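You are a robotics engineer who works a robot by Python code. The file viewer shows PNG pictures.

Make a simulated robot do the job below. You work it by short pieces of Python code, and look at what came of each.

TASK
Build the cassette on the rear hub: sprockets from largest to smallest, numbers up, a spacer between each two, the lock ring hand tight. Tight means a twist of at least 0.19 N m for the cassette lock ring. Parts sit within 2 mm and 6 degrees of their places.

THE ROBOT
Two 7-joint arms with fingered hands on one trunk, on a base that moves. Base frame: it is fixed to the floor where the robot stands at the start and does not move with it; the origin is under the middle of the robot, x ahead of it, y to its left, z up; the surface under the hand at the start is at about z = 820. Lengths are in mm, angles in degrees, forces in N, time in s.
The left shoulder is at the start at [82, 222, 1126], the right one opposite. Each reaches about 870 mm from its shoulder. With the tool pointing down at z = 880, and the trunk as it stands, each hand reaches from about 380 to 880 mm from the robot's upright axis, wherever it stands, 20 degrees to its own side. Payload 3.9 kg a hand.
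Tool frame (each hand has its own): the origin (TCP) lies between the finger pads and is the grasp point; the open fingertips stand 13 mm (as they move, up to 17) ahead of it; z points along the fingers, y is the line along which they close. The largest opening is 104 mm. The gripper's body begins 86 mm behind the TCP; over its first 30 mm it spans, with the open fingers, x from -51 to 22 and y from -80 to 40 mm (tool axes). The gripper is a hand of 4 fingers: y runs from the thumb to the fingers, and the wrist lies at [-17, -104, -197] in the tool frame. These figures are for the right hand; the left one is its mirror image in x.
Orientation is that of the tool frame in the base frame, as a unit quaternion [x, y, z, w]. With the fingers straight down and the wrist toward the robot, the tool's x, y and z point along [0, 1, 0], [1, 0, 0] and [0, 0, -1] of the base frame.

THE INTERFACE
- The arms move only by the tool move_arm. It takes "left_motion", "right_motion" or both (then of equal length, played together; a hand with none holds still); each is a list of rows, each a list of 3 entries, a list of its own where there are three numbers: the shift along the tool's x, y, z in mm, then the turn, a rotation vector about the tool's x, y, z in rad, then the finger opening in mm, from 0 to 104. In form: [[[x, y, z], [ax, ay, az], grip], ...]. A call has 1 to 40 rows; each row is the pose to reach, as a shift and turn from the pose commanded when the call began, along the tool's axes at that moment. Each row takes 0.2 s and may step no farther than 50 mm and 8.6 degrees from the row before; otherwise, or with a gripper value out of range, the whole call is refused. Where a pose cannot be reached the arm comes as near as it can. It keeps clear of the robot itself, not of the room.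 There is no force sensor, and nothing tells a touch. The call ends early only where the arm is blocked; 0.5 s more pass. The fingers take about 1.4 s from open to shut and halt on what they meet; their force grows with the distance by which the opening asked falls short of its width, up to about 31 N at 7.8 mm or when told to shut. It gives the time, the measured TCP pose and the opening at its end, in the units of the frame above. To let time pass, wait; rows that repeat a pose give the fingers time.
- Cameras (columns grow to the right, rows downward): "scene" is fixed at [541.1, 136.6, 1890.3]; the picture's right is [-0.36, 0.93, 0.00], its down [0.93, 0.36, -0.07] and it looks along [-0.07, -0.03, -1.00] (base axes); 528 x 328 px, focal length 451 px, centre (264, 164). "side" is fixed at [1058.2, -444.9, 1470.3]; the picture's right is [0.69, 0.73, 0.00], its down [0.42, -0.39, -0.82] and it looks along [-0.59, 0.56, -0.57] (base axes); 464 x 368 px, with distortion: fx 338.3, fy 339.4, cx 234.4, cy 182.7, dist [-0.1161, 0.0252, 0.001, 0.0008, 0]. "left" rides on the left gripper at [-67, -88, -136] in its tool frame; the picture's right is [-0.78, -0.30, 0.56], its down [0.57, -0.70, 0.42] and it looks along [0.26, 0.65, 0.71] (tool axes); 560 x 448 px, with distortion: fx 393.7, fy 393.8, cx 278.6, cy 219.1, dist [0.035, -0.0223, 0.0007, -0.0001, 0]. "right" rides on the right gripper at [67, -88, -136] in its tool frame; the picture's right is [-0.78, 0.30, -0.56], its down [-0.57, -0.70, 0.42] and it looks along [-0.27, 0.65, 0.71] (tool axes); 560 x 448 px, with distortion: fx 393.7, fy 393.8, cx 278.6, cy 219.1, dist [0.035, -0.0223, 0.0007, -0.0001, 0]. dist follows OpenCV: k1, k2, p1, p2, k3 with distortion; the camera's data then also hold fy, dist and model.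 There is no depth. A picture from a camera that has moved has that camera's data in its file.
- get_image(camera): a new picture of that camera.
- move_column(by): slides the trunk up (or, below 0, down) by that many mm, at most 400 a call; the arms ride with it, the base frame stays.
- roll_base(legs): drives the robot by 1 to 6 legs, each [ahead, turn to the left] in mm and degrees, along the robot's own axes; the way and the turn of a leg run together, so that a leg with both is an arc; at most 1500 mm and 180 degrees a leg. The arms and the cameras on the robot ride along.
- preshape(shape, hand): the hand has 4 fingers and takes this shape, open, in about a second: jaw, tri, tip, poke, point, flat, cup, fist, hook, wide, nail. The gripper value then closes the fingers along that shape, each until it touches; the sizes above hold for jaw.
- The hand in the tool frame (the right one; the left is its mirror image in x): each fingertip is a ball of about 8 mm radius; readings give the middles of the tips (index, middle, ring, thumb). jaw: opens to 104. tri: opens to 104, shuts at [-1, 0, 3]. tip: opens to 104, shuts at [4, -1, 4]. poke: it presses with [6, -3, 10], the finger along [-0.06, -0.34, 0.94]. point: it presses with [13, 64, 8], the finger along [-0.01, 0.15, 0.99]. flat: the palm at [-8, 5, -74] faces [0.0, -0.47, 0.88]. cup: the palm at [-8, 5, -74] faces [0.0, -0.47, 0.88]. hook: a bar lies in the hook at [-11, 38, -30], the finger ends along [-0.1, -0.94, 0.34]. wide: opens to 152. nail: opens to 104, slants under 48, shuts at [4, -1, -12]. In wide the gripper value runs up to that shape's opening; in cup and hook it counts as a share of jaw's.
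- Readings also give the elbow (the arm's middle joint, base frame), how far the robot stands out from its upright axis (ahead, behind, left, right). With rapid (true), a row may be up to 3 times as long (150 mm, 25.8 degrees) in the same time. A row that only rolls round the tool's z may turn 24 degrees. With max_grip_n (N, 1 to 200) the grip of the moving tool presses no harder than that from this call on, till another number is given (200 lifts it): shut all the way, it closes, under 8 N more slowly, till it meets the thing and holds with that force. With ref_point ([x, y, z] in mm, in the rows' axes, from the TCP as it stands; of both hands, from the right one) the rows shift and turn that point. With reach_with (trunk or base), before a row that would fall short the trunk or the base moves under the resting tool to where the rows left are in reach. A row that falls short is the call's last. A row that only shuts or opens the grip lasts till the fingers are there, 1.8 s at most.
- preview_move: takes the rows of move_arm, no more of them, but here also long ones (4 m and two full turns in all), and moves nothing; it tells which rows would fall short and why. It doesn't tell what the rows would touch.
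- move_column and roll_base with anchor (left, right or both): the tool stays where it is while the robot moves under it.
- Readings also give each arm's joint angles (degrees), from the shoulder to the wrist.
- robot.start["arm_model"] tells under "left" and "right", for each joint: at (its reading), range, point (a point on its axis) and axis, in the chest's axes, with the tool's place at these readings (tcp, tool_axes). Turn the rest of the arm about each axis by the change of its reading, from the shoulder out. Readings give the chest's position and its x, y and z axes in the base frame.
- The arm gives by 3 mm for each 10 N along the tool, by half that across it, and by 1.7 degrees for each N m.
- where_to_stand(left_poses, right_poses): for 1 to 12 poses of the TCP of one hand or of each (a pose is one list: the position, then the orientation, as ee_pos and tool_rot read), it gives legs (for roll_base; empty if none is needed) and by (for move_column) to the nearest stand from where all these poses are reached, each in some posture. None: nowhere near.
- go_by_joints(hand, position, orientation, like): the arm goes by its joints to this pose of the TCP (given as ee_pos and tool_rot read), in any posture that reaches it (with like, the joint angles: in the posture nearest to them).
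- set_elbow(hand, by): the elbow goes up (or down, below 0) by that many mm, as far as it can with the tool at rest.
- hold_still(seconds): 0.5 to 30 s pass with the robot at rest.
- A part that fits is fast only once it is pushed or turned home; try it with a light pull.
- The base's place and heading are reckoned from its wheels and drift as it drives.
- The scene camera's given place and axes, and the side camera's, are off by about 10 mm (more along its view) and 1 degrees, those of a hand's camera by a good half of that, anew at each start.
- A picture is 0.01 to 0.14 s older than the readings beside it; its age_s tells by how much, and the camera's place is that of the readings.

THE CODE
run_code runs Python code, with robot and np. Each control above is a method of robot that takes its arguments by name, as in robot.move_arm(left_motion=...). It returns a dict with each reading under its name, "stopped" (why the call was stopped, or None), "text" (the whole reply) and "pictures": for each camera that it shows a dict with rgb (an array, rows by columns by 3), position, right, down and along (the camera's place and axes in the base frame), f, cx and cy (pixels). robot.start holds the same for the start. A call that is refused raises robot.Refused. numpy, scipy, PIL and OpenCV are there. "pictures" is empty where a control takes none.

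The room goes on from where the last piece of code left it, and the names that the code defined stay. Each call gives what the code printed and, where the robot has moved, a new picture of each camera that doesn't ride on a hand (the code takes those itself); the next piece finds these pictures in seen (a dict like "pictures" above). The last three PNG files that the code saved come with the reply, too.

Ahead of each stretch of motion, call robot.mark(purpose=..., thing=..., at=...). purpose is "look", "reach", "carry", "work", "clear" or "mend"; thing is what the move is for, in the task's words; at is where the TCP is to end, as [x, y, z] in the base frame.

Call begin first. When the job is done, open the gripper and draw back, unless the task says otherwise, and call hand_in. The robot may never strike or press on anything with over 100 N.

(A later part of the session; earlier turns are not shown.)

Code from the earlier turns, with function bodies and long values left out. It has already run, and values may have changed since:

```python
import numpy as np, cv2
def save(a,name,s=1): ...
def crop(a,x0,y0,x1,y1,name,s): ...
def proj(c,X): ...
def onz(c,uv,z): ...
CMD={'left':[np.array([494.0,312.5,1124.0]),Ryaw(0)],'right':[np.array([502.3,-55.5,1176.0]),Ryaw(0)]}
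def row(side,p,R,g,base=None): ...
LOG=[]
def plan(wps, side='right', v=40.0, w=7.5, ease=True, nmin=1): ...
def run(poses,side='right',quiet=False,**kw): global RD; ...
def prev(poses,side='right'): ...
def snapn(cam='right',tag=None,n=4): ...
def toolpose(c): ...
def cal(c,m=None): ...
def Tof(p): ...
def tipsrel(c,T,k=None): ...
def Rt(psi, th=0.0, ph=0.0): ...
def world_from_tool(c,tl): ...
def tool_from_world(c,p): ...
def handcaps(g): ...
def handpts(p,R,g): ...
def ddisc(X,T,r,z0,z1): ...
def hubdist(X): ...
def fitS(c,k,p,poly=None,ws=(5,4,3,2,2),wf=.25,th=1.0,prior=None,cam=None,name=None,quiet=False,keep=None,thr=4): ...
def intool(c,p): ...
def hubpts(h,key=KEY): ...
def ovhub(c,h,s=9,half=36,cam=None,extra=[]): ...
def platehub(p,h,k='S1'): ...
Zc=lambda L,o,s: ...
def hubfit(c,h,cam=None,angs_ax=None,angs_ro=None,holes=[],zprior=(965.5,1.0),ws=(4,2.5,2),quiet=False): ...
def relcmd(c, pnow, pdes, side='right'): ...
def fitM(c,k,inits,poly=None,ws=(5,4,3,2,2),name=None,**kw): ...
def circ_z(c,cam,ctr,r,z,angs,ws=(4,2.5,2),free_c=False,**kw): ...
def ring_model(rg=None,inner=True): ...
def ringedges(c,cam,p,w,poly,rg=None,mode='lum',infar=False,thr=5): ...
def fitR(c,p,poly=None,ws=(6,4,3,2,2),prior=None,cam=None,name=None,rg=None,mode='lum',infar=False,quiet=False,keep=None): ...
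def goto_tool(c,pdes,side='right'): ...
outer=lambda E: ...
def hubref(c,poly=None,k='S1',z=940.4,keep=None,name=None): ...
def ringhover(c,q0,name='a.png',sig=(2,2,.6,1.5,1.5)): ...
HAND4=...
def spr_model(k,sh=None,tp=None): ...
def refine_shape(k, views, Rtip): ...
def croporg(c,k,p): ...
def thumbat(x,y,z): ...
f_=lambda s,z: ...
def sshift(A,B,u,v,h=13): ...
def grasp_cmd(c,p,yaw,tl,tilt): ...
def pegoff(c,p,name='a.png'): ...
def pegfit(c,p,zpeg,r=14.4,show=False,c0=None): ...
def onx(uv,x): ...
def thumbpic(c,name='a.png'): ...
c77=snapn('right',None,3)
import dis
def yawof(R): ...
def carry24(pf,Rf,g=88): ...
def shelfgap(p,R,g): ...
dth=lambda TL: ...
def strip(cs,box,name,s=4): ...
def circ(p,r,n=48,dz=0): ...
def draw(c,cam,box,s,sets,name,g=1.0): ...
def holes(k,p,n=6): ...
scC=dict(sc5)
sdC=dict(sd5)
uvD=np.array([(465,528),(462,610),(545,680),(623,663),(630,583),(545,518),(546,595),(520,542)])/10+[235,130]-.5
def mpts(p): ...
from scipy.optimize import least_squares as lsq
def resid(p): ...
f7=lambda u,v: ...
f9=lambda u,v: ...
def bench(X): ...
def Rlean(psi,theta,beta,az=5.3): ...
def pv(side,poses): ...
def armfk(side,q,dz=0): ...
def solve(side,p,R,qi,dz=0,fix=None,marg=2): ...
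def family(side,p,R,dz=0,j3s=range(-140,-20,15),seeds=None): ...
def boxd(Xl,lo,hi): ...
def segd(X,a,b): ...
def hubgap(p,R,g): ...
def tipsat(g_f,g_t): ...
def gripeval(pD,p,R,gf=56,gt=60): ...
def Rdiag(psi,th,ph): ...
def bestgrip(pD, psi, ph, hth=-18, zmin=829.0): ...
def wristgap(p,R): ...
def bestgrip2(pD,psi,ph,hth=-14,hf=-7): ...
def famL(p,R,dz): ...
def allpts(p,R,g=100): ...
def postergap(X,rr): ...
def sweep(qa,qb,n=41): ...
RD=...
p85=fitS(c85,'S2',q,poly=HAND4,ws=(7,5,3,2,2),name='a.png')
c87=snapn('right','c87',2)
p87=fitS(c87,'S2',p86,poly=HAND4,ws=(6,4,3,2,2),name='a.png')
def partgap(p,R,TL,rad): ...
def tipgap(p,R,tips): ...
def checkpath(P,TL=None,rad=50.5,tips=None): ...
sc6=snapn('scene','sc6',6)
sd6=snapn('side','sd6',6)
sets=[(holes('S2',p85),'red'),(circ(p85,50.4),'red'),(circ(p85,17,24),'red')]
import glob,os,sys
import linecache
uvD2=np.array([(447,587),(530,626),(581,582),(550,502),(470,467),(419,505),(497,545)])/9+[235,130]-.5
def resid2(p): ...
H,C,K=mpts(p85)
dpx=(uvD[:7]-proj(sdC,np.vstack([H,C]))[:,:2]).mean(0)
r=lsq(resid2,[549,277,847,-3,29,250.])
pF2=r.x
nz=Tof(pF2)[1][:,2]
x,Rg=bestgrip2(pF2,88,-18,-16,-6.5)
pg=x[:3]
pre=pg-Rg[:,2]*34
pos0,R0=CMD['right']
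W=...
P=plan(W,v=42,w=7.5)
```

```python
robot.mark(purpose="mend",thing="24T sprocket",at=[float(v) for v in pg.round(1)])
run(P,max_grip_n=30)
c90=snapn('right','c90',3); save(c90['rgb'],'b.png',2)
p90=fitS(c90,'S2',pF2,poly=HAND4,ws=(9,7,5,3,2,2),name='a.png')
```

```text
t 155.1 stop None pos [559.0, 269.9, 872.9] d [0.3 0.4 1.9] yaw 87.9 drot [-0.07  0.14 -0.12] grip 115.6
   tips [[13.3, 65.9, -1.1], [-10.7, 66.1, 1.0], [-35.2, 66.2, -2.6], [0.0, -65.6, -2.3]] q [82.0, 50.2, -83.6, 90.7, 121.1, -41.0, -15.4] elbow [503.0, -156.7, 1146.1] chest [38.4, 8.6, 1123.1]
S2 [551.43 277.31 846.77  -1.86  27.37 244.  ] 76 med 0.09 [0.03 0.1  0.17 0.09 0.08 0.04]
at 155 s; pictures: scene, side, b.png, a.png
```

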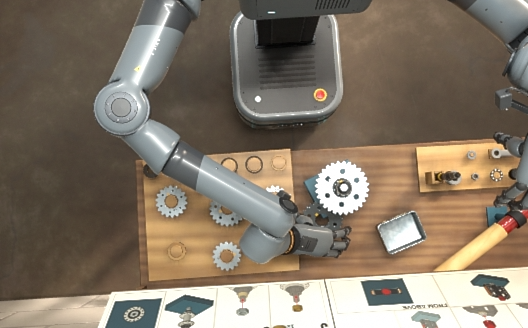

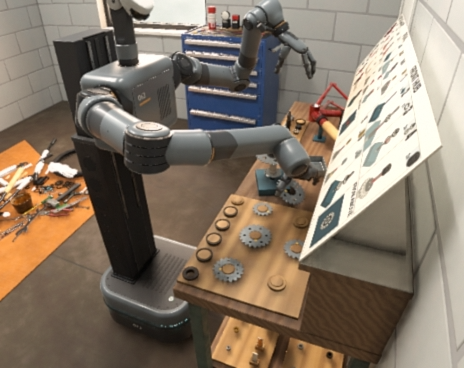

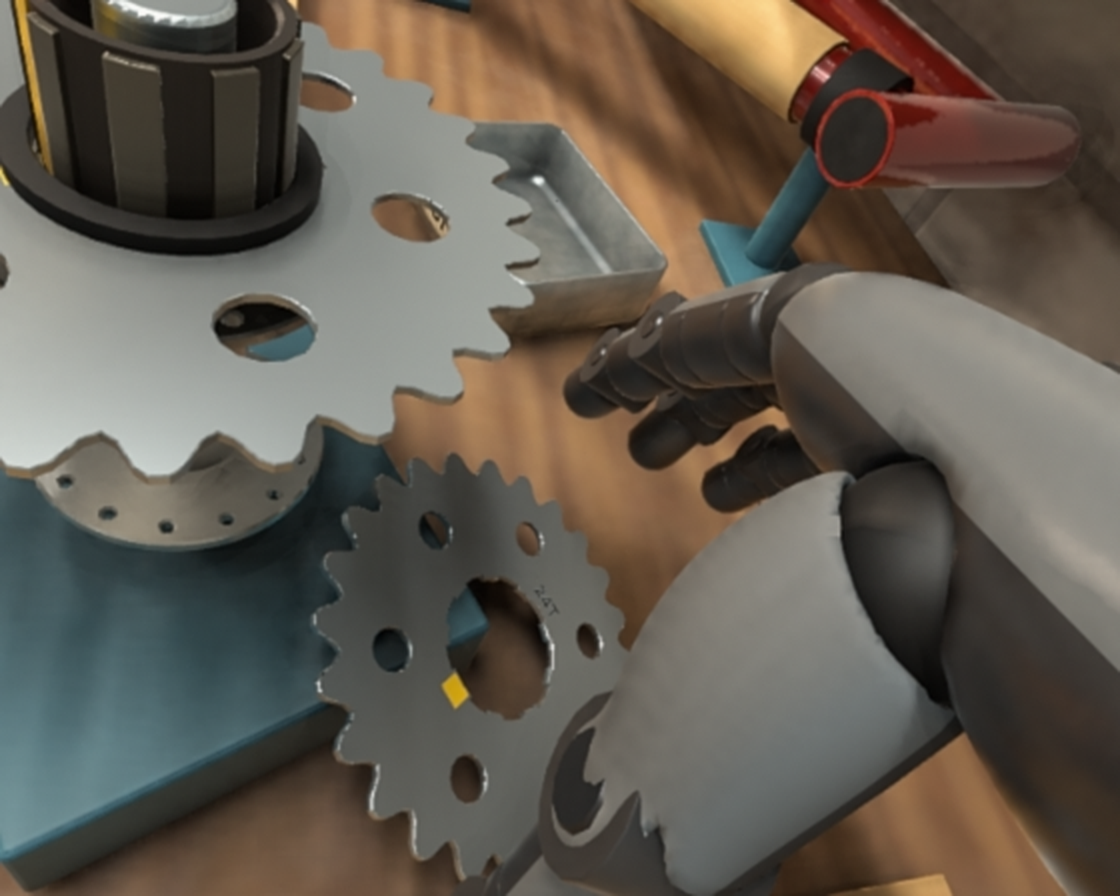

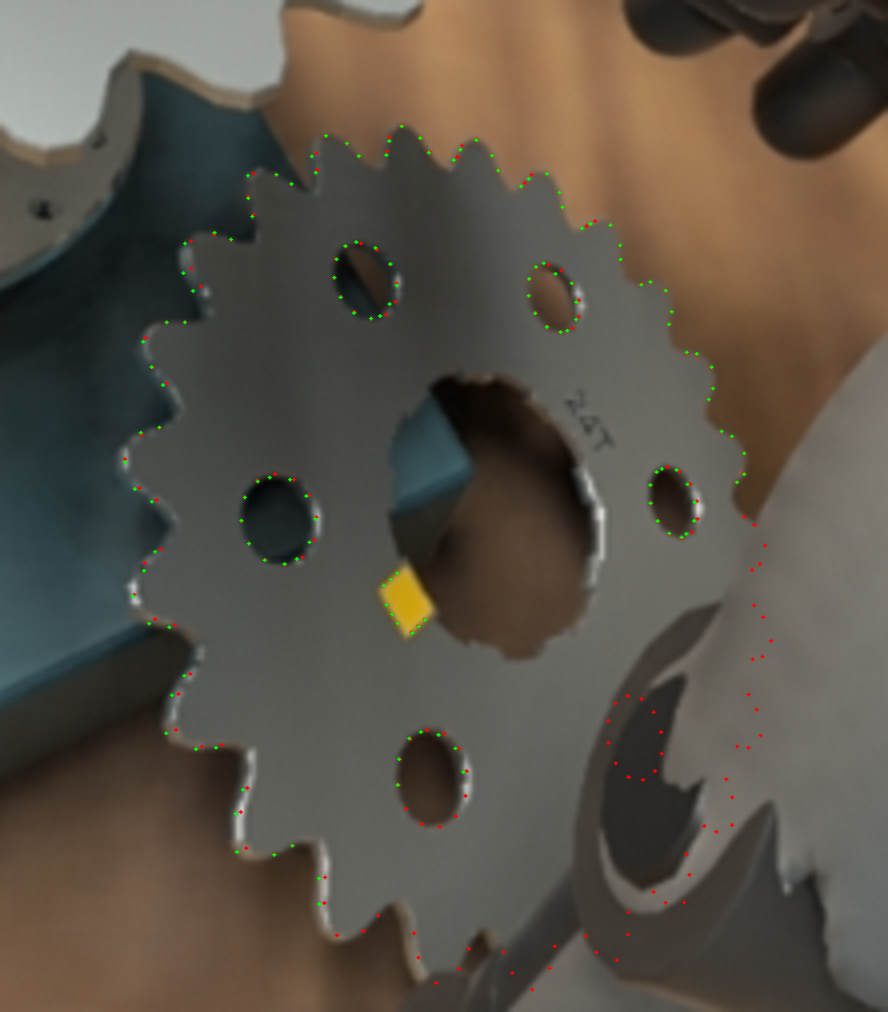

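```python
x,Rg=bestgrip2(p90,89,-18,-16,-6.5); W_,r_,h_=gripeval(p90,x[:3],Rg,58,58); W2=gripeval(p90,x[:3],Rg,65,65.5)[0]
print(x.round(1),h_.round(1),W_[:,2].round(1),bench(W_[3]),bench(W2[3]),hubgap(x[:3],Rg,110))
pg=x[:3]+[0,0,max(0,830-W_[2,2])]
off=toolpose(c90)[0]-CMD['right'][0]; print(off)
off=np.array([0.3,0.5*off[1],0.5*off[2]])
pgc=pg-off+Rg@[0,1.0,0]
P=plan([(pgc-Rg[:,2]*16,Rg,116),(pgc,Rg,116)],v=14,w=5)
run(P)
c91=snapn('right','c91',2)
p91=fitS(c91,'S2',p90,poly=HAND4,ws=(6,4,3,2,2),name='a.png'); tipsrel(c91,Tof(p91),'S2')
```

```text
[549.  274.5 838.4   3.7] [ -8.2  -4.8   2.3 -16. ] [842.7 835.3 831.3 832.9] [[587.3 -36.  832.9]] [[584.8 -43.3 835.4]] [30. 25. 42. 53.]
[-0.08899764  2.18320531  1.23143343]
t 156.2 stop None pos [548.8, 273.9, 839.1] d [ 0.1 -0.5  1.3] yaw 89.2 drot [-0.07 -0.24  0.19] grip 116.0
   tips [[13.3, 65.9, -1.1], [-10.7, 66.1, 1.0], [-35.2, 66.2, -2.6], [0.8, -66.7, -2.8]] q [78.9, 47.8, -84.2, 90.0, 118.9, -38.5, -17.1] elbow [503.3, -153.8, 1131.0] chest [37.9, 8.4, 1122.9]
S2 [552.18 275.41 845.59  -2.16  27.4  244.09] 41 med 0.08 [0.04 0.13 0.18 0.1  0.14 0.08]
   tip r 66.8 ang -142.1 h -1.6 frac 0.03
   tip r 66.7 ang -162.8 h 0.4 frac 0.65
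   tip r 74.0 ang 178.9 h 8.0 frac 0.42
   tip r 66.6 ang 27.1 h -11.0 frac 0.31
   in tool [-0.18  0.68 -7.04] axis [-9.63  5.67] tool [549.86 275.18 838.92]
at 156 s; pictures: scene, side, a.png
```

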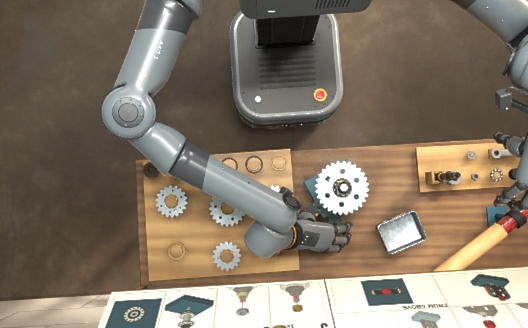

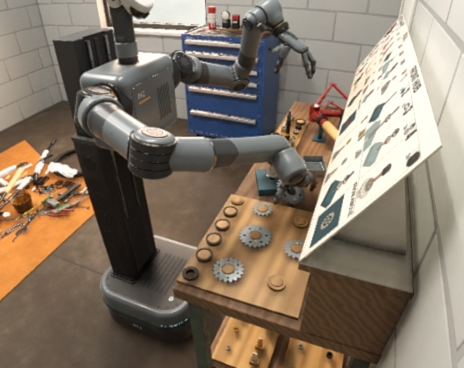

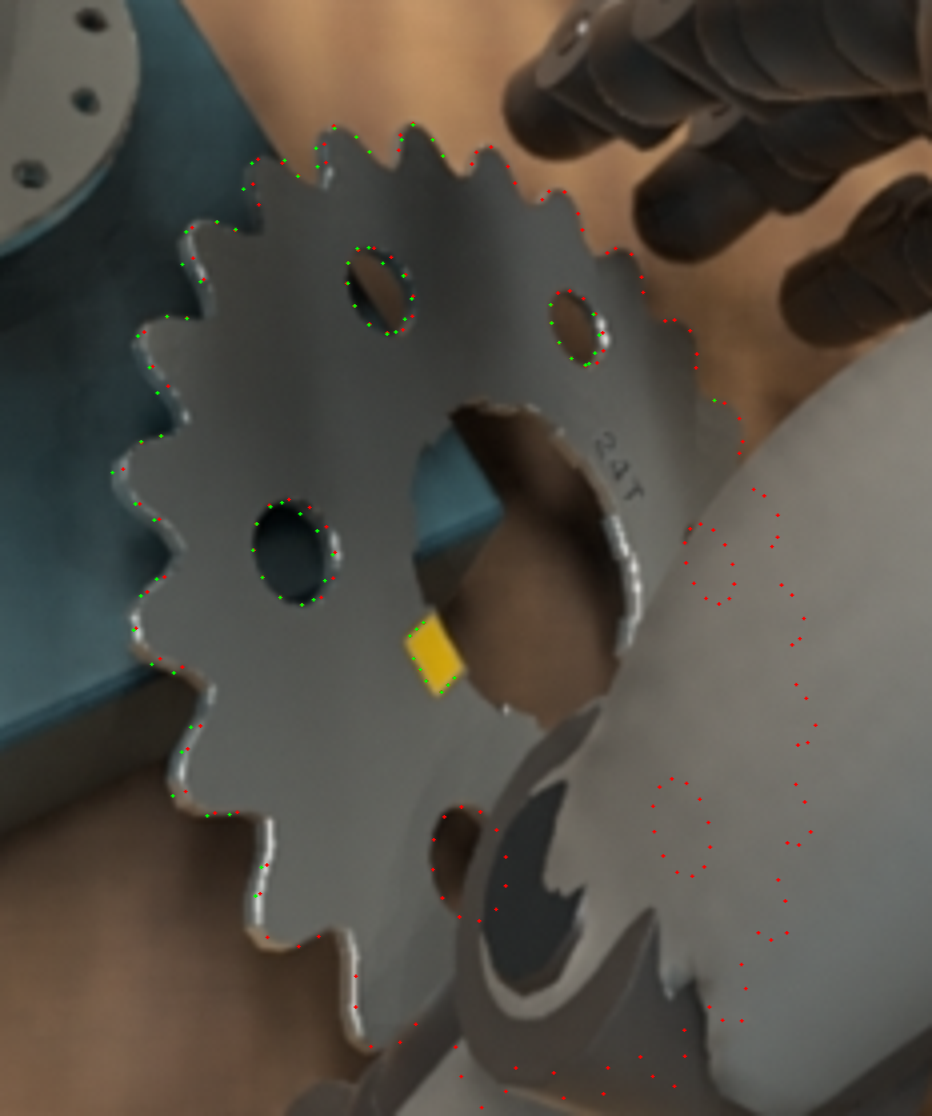

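```python
pos0,R0=CMD['right']
p1=pos0+R0@[0,-0.5,0.6]
run([(p1,R0,106),(p1,R0,97),(p1,R0,92),(p1,R0,92)])
c92=snapn('right','c92',2)
p92=fitS(c92,'S2',p91,poly=HAND4,ws=(6,4,3,2,2),name='a.png'); tipsrel(c92,Tof(p92),'S2')
```

```text
t 158.0 stop None pos [548.2, 274.1, 840.8] d [-0.4  0.2  3.6] yaw 88.9 drot [ 0.35 -0.12 -0.1 ] grip 95.9
   tips [[11.3, 56.5, 3.9], [-10.8, 56.5, 4.0], [-33.6, 52.5, 0.9], [-0.3, -55.5, 1.9]] q [78.7, 48.1, -83.8, 90.2, 119.1, -38.3, -17.2] elbow [504.3, -154.1, 1128.8] chest [37.6, 9.2, 1122.7]
S2 [554.33 276.76 845.79  -3.7   27.53 247.07] 42 med 0.10 [0.04 0.13 0.18 0.1  0.13 0.08]
   tip r 57.7 ang -142.3 h -4.7 frac 0.01
   tip r 56.4 ang -164.3 h -1.1 frac 0.55
   tip r 59.5 ang 173.5 h 5.2 frac 0.07
   tip r 55.3 ang 23.0 h -15.7 frac 0.03
   in tool [-3.44  1.41 -5.87] axis [-9.61  7.63] tool [549.22 275.76 841.18]
at 158 s; pictures: scene, side, a.png
```

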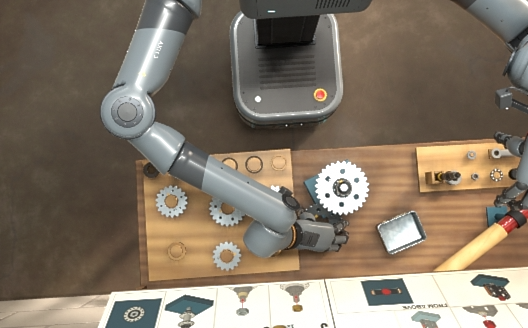

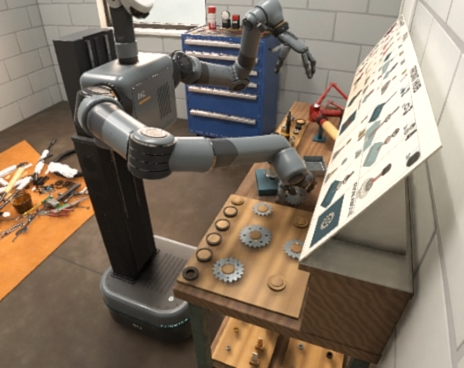

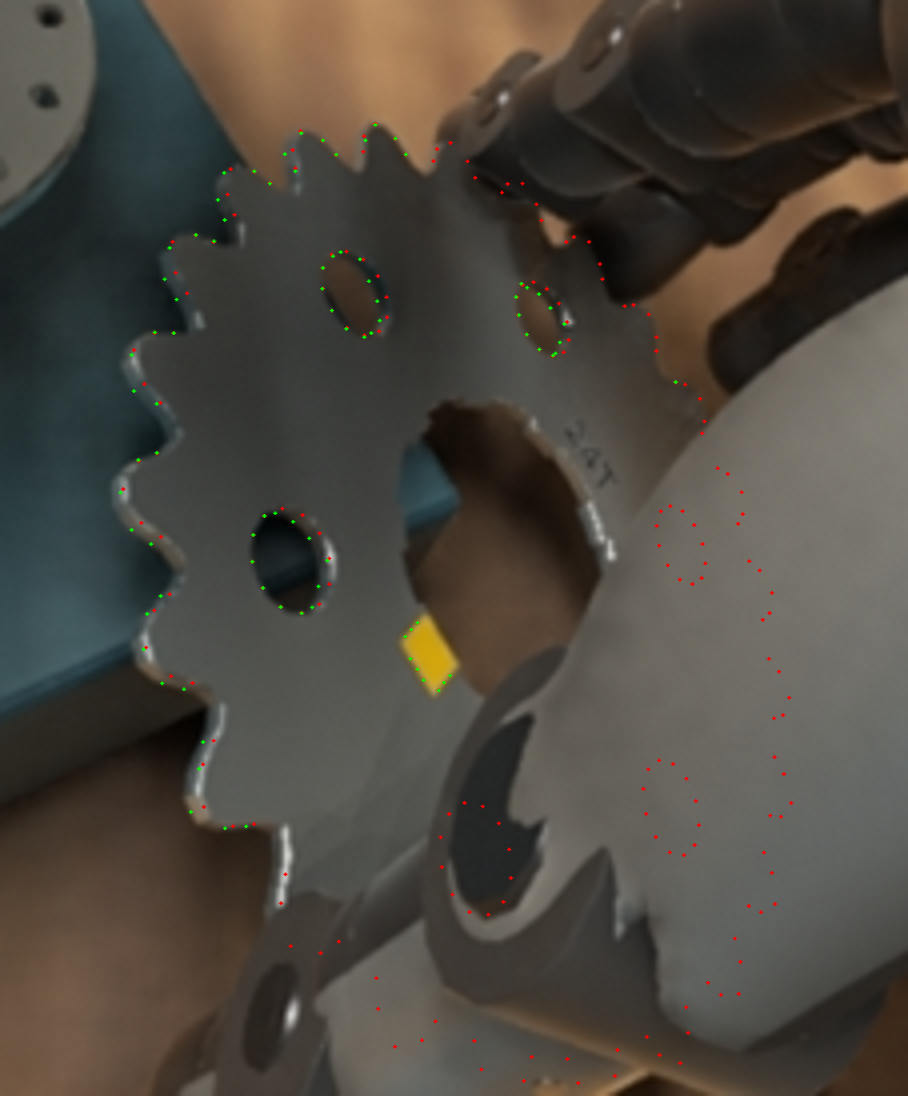

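```python
cm=cal(c77)
print(bench([onz(cm,np.array([u/2-.5,v/2-.5]),829.6) for u,v in [(299,338),(243,620),(186,890)]]))
print(bench([onz(cal(c90),np.array([u/2-.5,v/2-.5]),829.6) for u,v in [(944,877),(800,888)]]))
for c,p in ((c87,p87),(c91,p91),(c92,p92)):
    tp_,tR=toolpose(c); Wt=tp_+np.array(c['rd']['right_fingertips'])@tR.T
    print(bench(Wt).tolist(),'low edge',circ(p,48.6,360,-1.85)[:,2].min().round(1), 'cmd',c['cmd']['right'][0].round(1),'tool',tp_.round(1))
sc7=snapn('scene','sc7',6); sd7=snapn('side','sd7',6)
crop(sd7['rgb'],255,160,335,225,'b.png',12)
save(c92['rgb'],'a.png',2)
for nm,(u,v) in dict(S6=(274,197),peg2=(272,247),S5=(227,255),S3=(227,207),S4=(171,202),R5=(278,162)).items():
    print(nm,np.round(sshift(sc6,sc7,u,v),2))
```

```text
[[732.8 -44.5 829.6]
 [667.5 -45.8 829.6]
 [625.3 -46.4 829.6]]
[[734.2 -42.8 829.6]
 [689.7 -40.2 829.6]]
[[621.4, 73.6, 844.4], [641.2, 63.9, 836.4], [658.3, 47.2, 832.1], [582.6, -31.9, 837.0]] low edge 822.8 cmd [542.6 273.5 838.8] tool [542.5 275.1 841.1]
[[631.9, 80.1, 848.2], [652.2, 71.1, 838.9], [674.3, 60.7, 834.8], [585.2, -44.1, 837.6]] low edge 821.5 cmd [548.7 274.4 837.8] tool [549.9 275.2 838.9]
[[628.0, 72.5, 845.0], [647.1, 63.7, 838.1], [665.8, 50.5, 833.7], [589.4, -32.7, 835.3]] low edge 821.5 cmd [548.6 273.9 837.2] tool [549.2 275.8 841.2]
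Traceback (most recent call last):
  File "code203", line 11, in <module>
    print(nm,np.round(sshift(sc6,sc7,u,v),2))
             ~~~~~~~~^^^^^^^^^^^^^^^^^^^^^^^
ValueError: setting an array element with a sequence. The requested array has an inhomogeneous shape after 1 dimensions. The detected shape was (2,) + inhomogeneous part.
at 158 s; pictures: b.png, a.png
```

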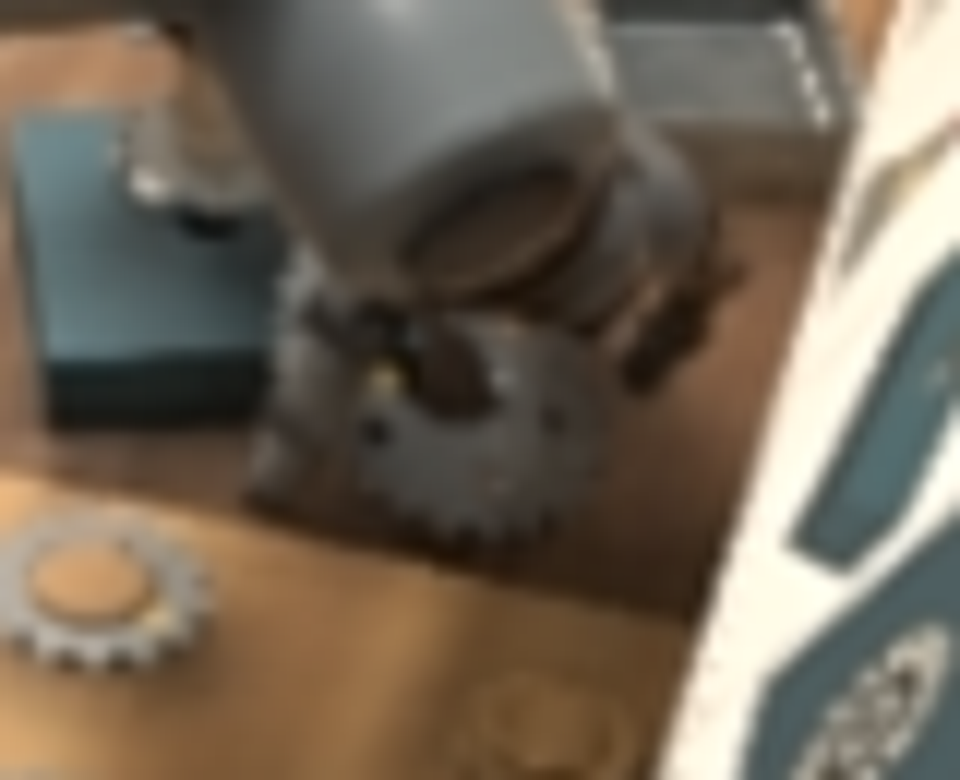

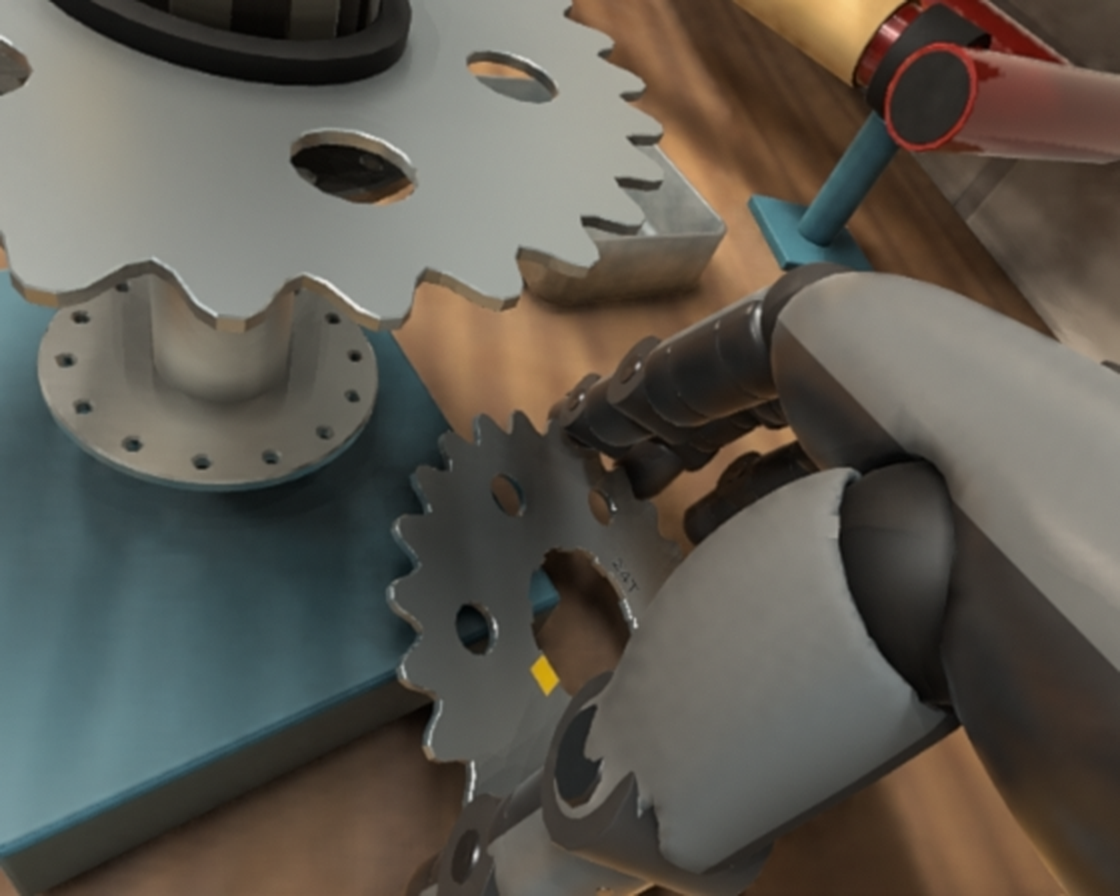

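```python
pD=p92.copy(); pD[3]=-2.5; pD[2]=845.5
def tips4(xc):
    return np.array([[12,np.sqrt(56.3**2-(12-xc)**2),3.8],[-11,np.sqrt(56.3**2-(11+xc)**2),3.9],[-34,np.sqrt(56.3**2-(34+xc)**2),0.2],[0,-57,2.2]])
def grip3(pD,psi,ph,hth,zring,xc=-5.0):
    T=Tof(pD); t4=tips4(xc)
    def ev(x):
        R=Rt(psi,x[3],-ph); W=x[:3]+t4@R.T; return R,W,(W-T[0])@T[1],(T[0]-x[:3])@R
    def f(x):
        R,W,L,C=ev(x); return [C[0]-xc,C[1]-0.3,L[3,2]-hth,W[:3,2].min()-zring]
    x=lsq(f,np.r_[pD[:3],0]).x; return x,*ev(x)
for psi in (92,97,102,107):
  for ph in (18,22,26):
    x,R,W,L,C=grip3(pD,psi,ph,-11.5,830.4)
    To=x[:3]+R@[0,-62.5,0]; X,rr=allpts(x[:3],R,100)
    print(psi,ph,x.round(1),'h',L[:,2].round(1),'z',W[:,2].round(1),'thumb',bench(W[3])[0,1],bench(To)[0,1:],'ax',np.degrees((Tof(pD)[1][:,2]@R)[:2]).round(1),'hub',hubgap(x[:3],R,106)[:2],'poster',round(postergap(X,rr)))
```

```text
92 18 [547.5 276.3 840.7   0.5] h [-11.4  -7.6  -0.3 -11.5] z [841.2 834.1 830.4 838.1] thumb -34.2 [-39.6 840.2] ax [-9.6  1.9] hub [30. 23.] poster 30
92 22 [547.5 276.3 841.9   1.7] h [ -8.5  -6.3  -0.7 -11.5] z [844.4 835.8 830.4 838.2] thumb -34.1 [-39.5 840.1] ax [-5.6  3. ] hub [34. 29.] poster 20
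92 26 [547.6 276.3 843.    2.9] h [ -5.7  -4.9  -1.1 -11.5] z [847.6 837.5 830.4 838.2] thumb -33.9 [-39.5 839.9] ax [-1.7  4. ] hub [39. 35.] poster 10
97 18 [547.2 275.8 839.6   1.8] h [-13.6  -9.8  -2.4 -11.5] z [841.4 834.2 830.4 835.7] thumb -36.3 [-41.8 837.6] ax [-9.6  0.8] hub [26. 22.] poster 21
97 22 [547.1 275.8 840.8   3. ] h [-10.8  -8.6  -2.9 -11.5] z [844.6 836.  830.4 835.8] thumb -36.1 [-41.7 837.6] ax [-5.6  1.8] hub [30. 28.] poster 10
97 26 [547.1 275.8 842.    4.1] h [ -8.   -7.3  -3.3 -11.5] z [847.7 837.7 830.4 835.9] thumb -35.9 [-41.6 837.5] ax [-1.7  2.8] hub [35. 33.] poster -1
102 18 [546.9 275.3 838.5   3.1] h [-15.8 -12.1  -4.7 -11.5] z [841.5 834.4 830.4 833.3] thumb -37.9 [-43.5 835.1] ax [-9.4 -0.4] hub [22. 21.] poster 11
102 22 [546.7 275.3 839.7   4.2] h [-13.  -10.9  -5.2 -11.5] z [844.7 836.1 830.4 833.5] thumb -37.7 [-43.4 835.1] ax [-5.4  0.6] hub [27. 26.] poster 0
102 26 [546.7 275.3 840.9   5.4] h [-10.3  -9.7  -5.7 -11.5] z [847.8 837.9 830.4 833.6] thumb -37.5 [-43.2 835. ] ax [-1.4  1.6] hub [32. 32.] poster -11
107 18 [546.7 274.8 837.4   4.4] h [-17.9 -14.5  -7.  -11.5] z [841.6 834.6 830.4 830.9] thumb -39.1 [-44.8 832.5] ax [-9.  -1.5] hub [19. 18.] poster 1
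107 22 [546.4 274.7 838.6   5.5] h [-15.2 -13.3  -7.5 -11.5] z [844.8 836.3 830.4 831.1] thumb -38.9 [-44.6 832.6] ax [-5.  -0.5] hub [24. 24.] poster -11
107 26 [546.3 274.7 839.8   6.6] h [-12.4 -12.1  -8.1 -11.5] z [847.8 838.  830.4 831.3] thumb -38.7 [-44.5 832.6] ax [-1.   0.4] hub [29. 29.] poster -21
at 158 s; pictures: none, as the robot has not moved
```

```python
pos0,R0=CMD['right']
x,Rg,W,L,C=grip3(pD,97,18,-11.5,830.6); pg=x[:3]
pgc=pg-np.array([0.6,0.6,1.3])
robot.mark(purpose="mend",thing="24T sprocket",at=[float(v) for v in pgc.round(1)])
run([(pos0+[0,0,2],R0,112)],quiet=True)
P=plan([(pgc,Rg,112)],v=3,w=4.5); print(len(P))
run(P)
c93=snapn('right','c93',2)
p93=fitS(c93,'S2',pD,poly=HAND4,ws=(7,5,3,2,2),name='a.png'); tipsrel(c93,Tof(p93),'S2')
tp_,tR=toolpose(c93); print(bench(tp_+np.array(c93['rd']['right_fingertips'])@tR.T))
```

```text
2
t 159.7 stop None pos [546.8, 274.8, 839.2] d [ 0.2 -0.4  0.8] yaw 97.0 drot [ 0.24 -0.12 -0.03] grip 112.1
   tips [[13.5, 62.9, 0.9], [-10.9, 63.8, 3.5], [-34.8, 63.9, -1.3], [0.5, -67.3, -1.9]] q [77.5, 43.8, -80.1, 83.6, 121.8, -48.0, -26.4] elbow [504.2, -134.5, 1117.6] chest [38.0, 7.8, 1121.9]
S2 [554.62 275.72 844.92  -2.1   27.73 246.7 ] 35 med 0.08 [0.04 0.13 0.19 0.12 0.16 0.08]
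   tip r 66.1 ang -134.6 h -12.2 frac 0.52
   tip r 65.4 ang -156.1 h -10.6 frac 0.09
   tip r 71.9 ang -174.4 h -1.8 frac 0.88
   tip r 66.3 ang 27.6 h -8.5 frac 0.34
   in tool [-4.78 -1.03 -8.96] axis [-9.75  0.56] tool [547.2  276.09 837.92]
[[619.2  81.5 843.5]
 [640.9  75.8 833.6]
 [663.9  68.5 830.8]
 [591.6 -46.2 837.4]]
at 160 s; pictures: scene, side, a.png
```

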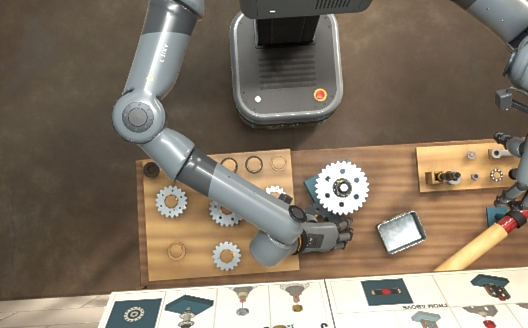

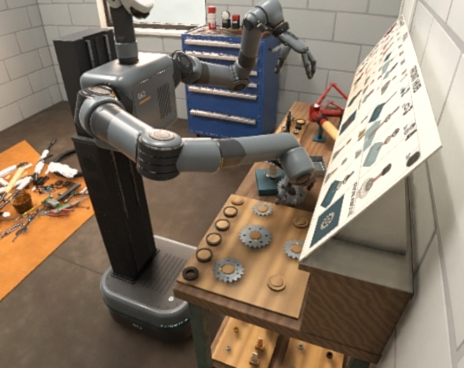

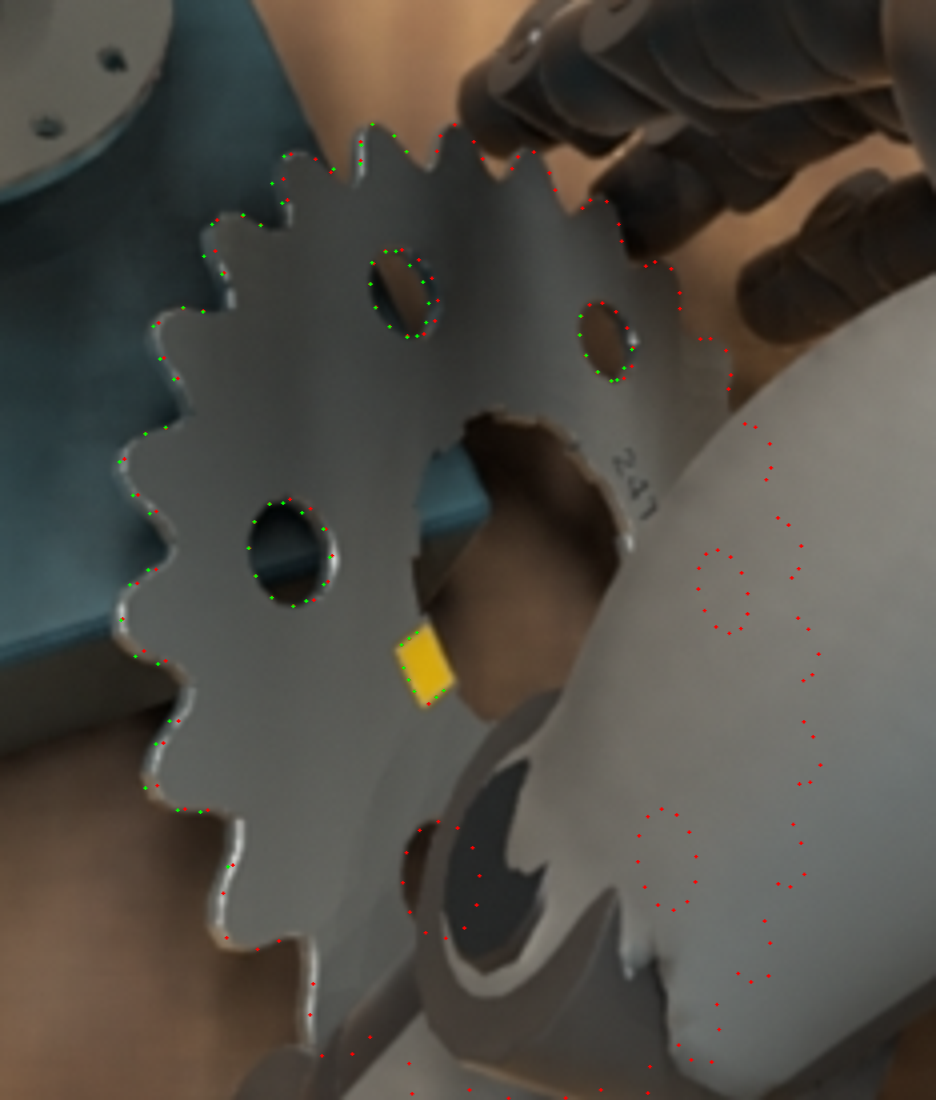

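```python
pos0,R0=CMD['right']
p1=pos0+R0@[0,-1.0,0]
run([(pos0+[0,0,0.9],R0,104),(p1+[0,0,0.4],R0,96),(p1+[0,0,0.2],R0,60),(p1+[0,0,0.2],R0,60),(p1+[0,0,0.2],R0,60)],max_grip_n=10)
c94=snapn('right','c94',2)
p94=fitS(c94,'S2',p93,poly=HAND4,ws=(7,5,3,2,2),name='a.png'); tipsrel(c94,Tof(p94),'S2')
tp_,tR=toolpose(c94); print(bench(tp_+np.array(c94['rd']['right_fingertips'])@tR.T))
```

```text
t 161.1 stop None pos [547.4, 274.2, 839.6] d [0.6 0.  1.1] yaw 97.0 drot [ 0.24 -0.12 -0.03] grip 88.5
   tips [[11.1, 51.0, 3.8], [-11.0, 49.4, 4.0], [-33.6, 49.0, 0.1], [-0.5, -55.1, 3.0]] q [77.4, 44.0, -79.9, 83.7, 121.8, -48.1, -26.5] elbow [506.4, -139.1, 1116.2] chest [37.1, 8.5, 1123.2]
S2 [559.64 275.66 846.16   4.69  26.45 244.07] 28 med 0.07 [0.06 0.16 0.23 0.17 0.21 0.1 ]
   tip r 52.9 ang -125.6 h -21.1 frac 0.13
   tip r 47.7 ang -150.1 h -18.1 frac 0.50
   tip r 53.5 ang -174.2 h -11.2 frac 0.89
   tip r 57.0 ang 23.4 h -8.3 frac 0.06
   in tool [-11.     0.19  -9.48] axis [-7.76 -5.61] tool [546.35 274.06 840.52]
[[615.3  68.4 842.3]
 [634.8  60.7 835.2]
 [656.3  53.3 832. ]
 [593.2 -35.7 835.4]]
at 161 s; pictures: scene, side, a.png
```

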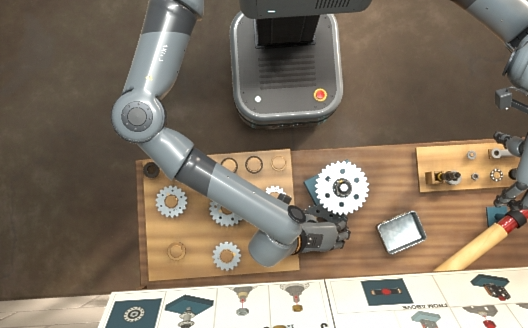

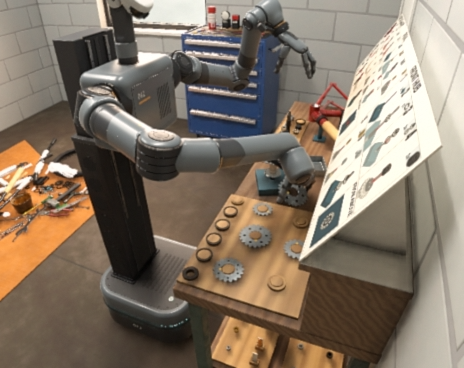

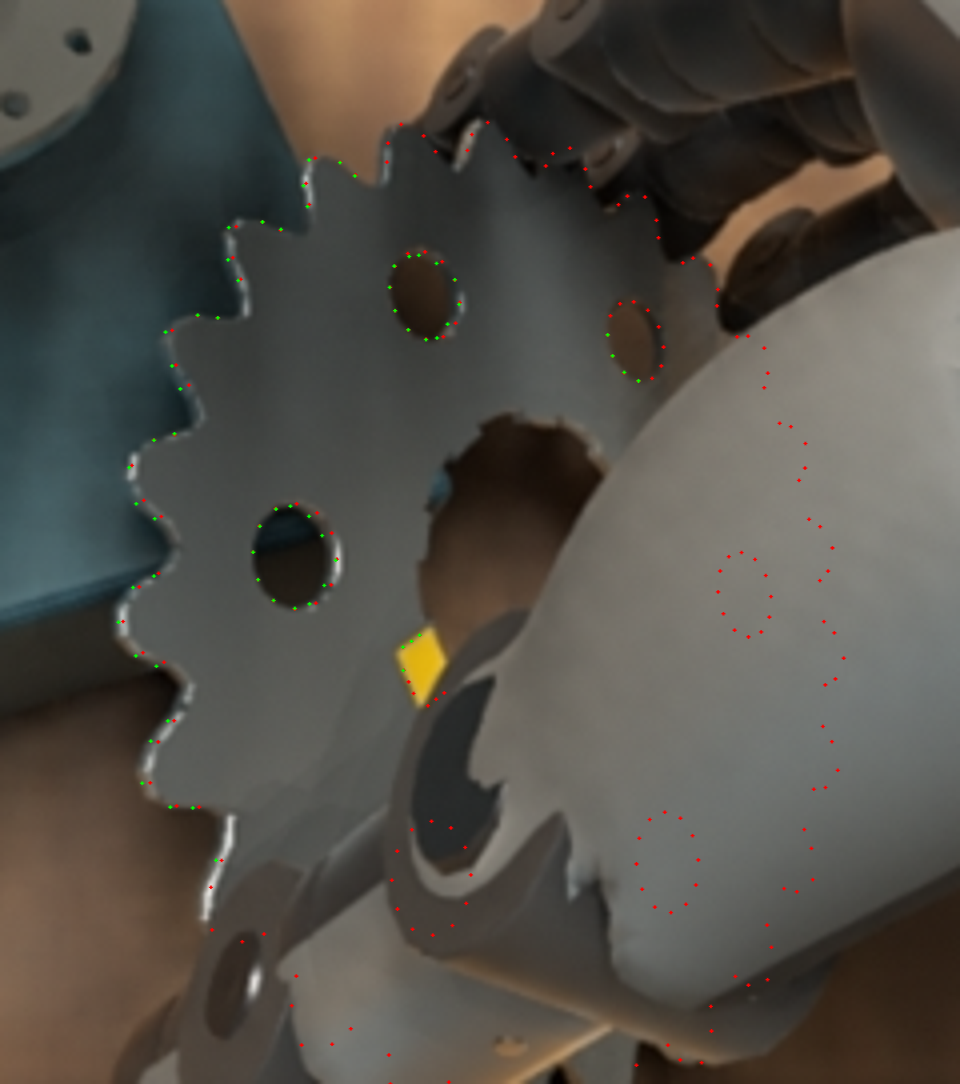

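```python
robot.mark(purpose="carry",thing="24T sprocket",at=[470.5,279,962])
pos0,R0=CMD['right']; dv=np.array([0.35,-0.1,0.93])
run([(pos0+dv*3,R0,60),(pos0+dv*8,R0,60),(pos0+dv*14,R0,60)])
def chk(tag,TL,k='S2',poly=None,name='a.png'):
    c=snapn('right',tag,2)
    p=fitS(c,k,world_from_tool(c,TL),poly=HAND4 if poly is None else poly,ws=(8,5,3,2,2),name=name); tipsrel(c,Tof(p),k)
    return c,p,tool_from_world(c,p)
c95,p95,TL=chk('c95',tool_from_world(c94,p94))
```

```text
t 162.2 stop None pos [550.4, 273.8, 850.0] d [-1.3  1.  -1.6] yaw 97.0 drot [ 0.13 -0.13 -0.01] grip 81.2
   tips [[10.6, 42.2, 5.4], [-11.2, 47.1, 3.9], [-33.9, 46.2, 1.7], [-0.5, -40.2, 5.6]] q [79.2, 44.7, -80.5, 83.4, 123.7, -48.9, -26.9] elbow [505.4, -134.8, 1124.3] chest [37.5, 8.5, 1121.1]
S2 [ 562.95  272.54  856.2    -1.58   28.18 -117.07] 12 med 0.21 [0.15 0.29 0.44 0.44 0.58 0.23]
   tip r 47.1 ang -124.3 h -16.2 frac 0.21
   tip r 49.1 ang -150.3 h -10.9 frac 0.48
   tip r 54.7 ang -174.0 h -4.7 frac 0.90
   tip r 38.9 ang 25.8 h -14.4 frac 0.22
   in tool [-8.92 -1.8  -7.55] axis [-10.12  -0.01] tool [551.98 273.16 851.84]
at 162 s; pictures: scene, side, a.png
```

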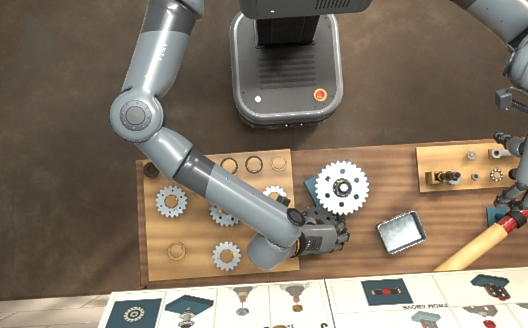

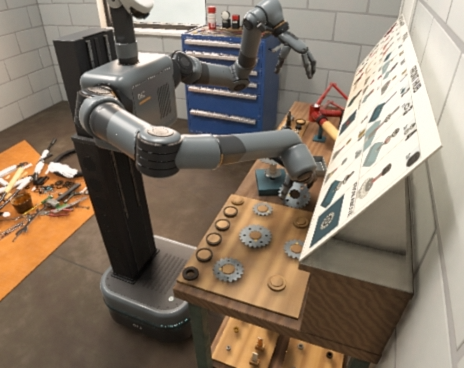

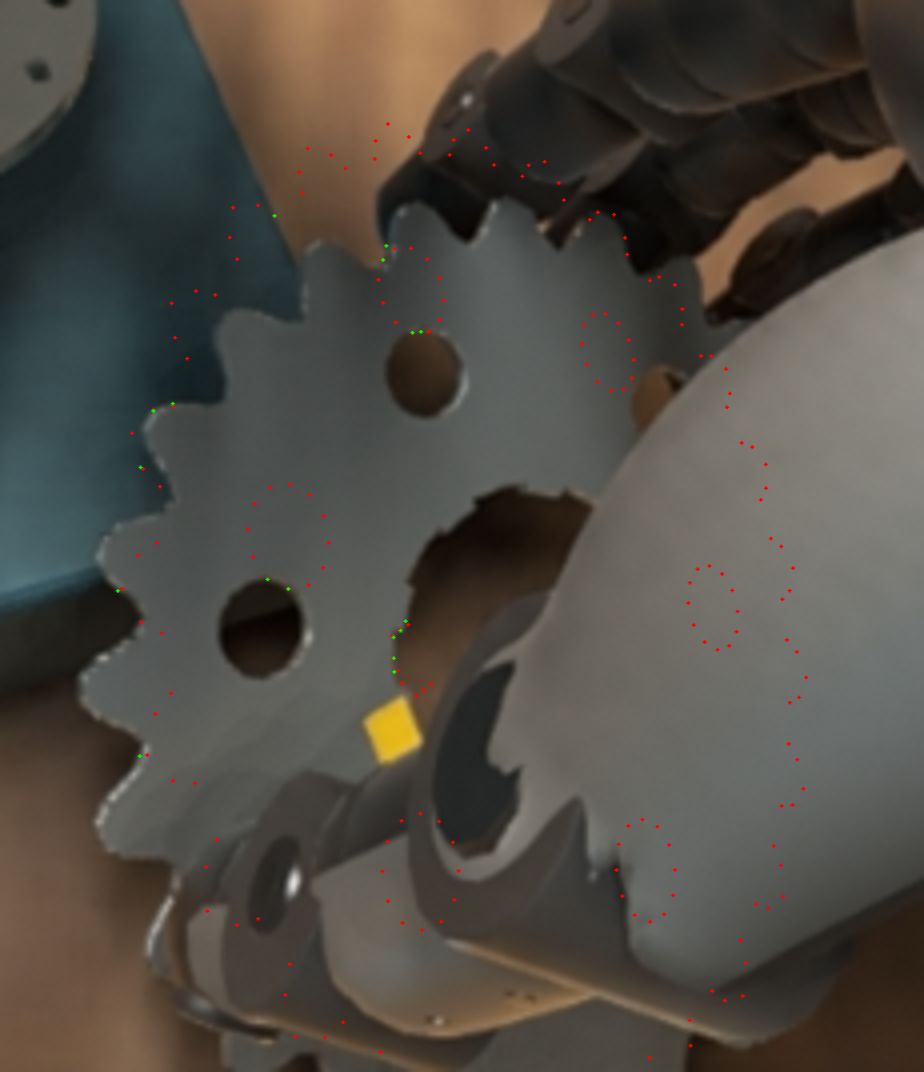

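```python
inits=[]
for tx in (10,15,20,25):
    for dy in (-4,-8,-12):
        for z in (842,847):
            inits.append(np.array([563,275+dy,z,tx,24,244.]))
p95=fitM(c95,'S2',inits,poly=HAND4,ws=(9,6,4,3,2,2),name='a.png'); tipsrel(c95,Tof(p95),'S2')
nz=Tof(p95)[1][:,2]; print('tilt',np.degrees(np.arccos(nz[2])),'az',np.degrees(np.arctan2(nz[1],nz[0])))
Ee=circ(p95,48.6,360,-1.85); i=Ee[:,2].argmin(); print('low',Ee[i],bench(Ee[i]))
sd8=snapn('side','sd8',6)
draw(sd8,sdC,(255,160,335,225),12,[(holes('S2',p95),'red'),(circ(p95,50.4),'red')],'b.png',0.7)
save(c95['rgb'],'c.png',2)
```

```text
score 57 S2 [568.71 272.17 845.42  16.31  19.89 239.74] 27 med 0.10 [0.05 0.15 0.24 0.31 0.31 0.1 ]
   tip r 50.9 ang -111.3 h -17.2 frac 0.08
   tip r 47.9 ang -137.3 h -17.1 frac 0.35
   tip r 50.0 ang -164.0 h -14.6 frac 0.57
   tip r 40.6 ang 10.1 h 5.9 frac 0.17
   in tool [-17.62  -3.27   0.91] axis [ -0.18 -16.15] tool [551.98 273.16 851.84]
tilt 25.7267975027617 az -39.34965394054414
low [601.9875919  244.97211956 822.65538728] [[648.7 -33.5 822.7]]
at 162 s; pictures: a.png, b.png, c.png
```

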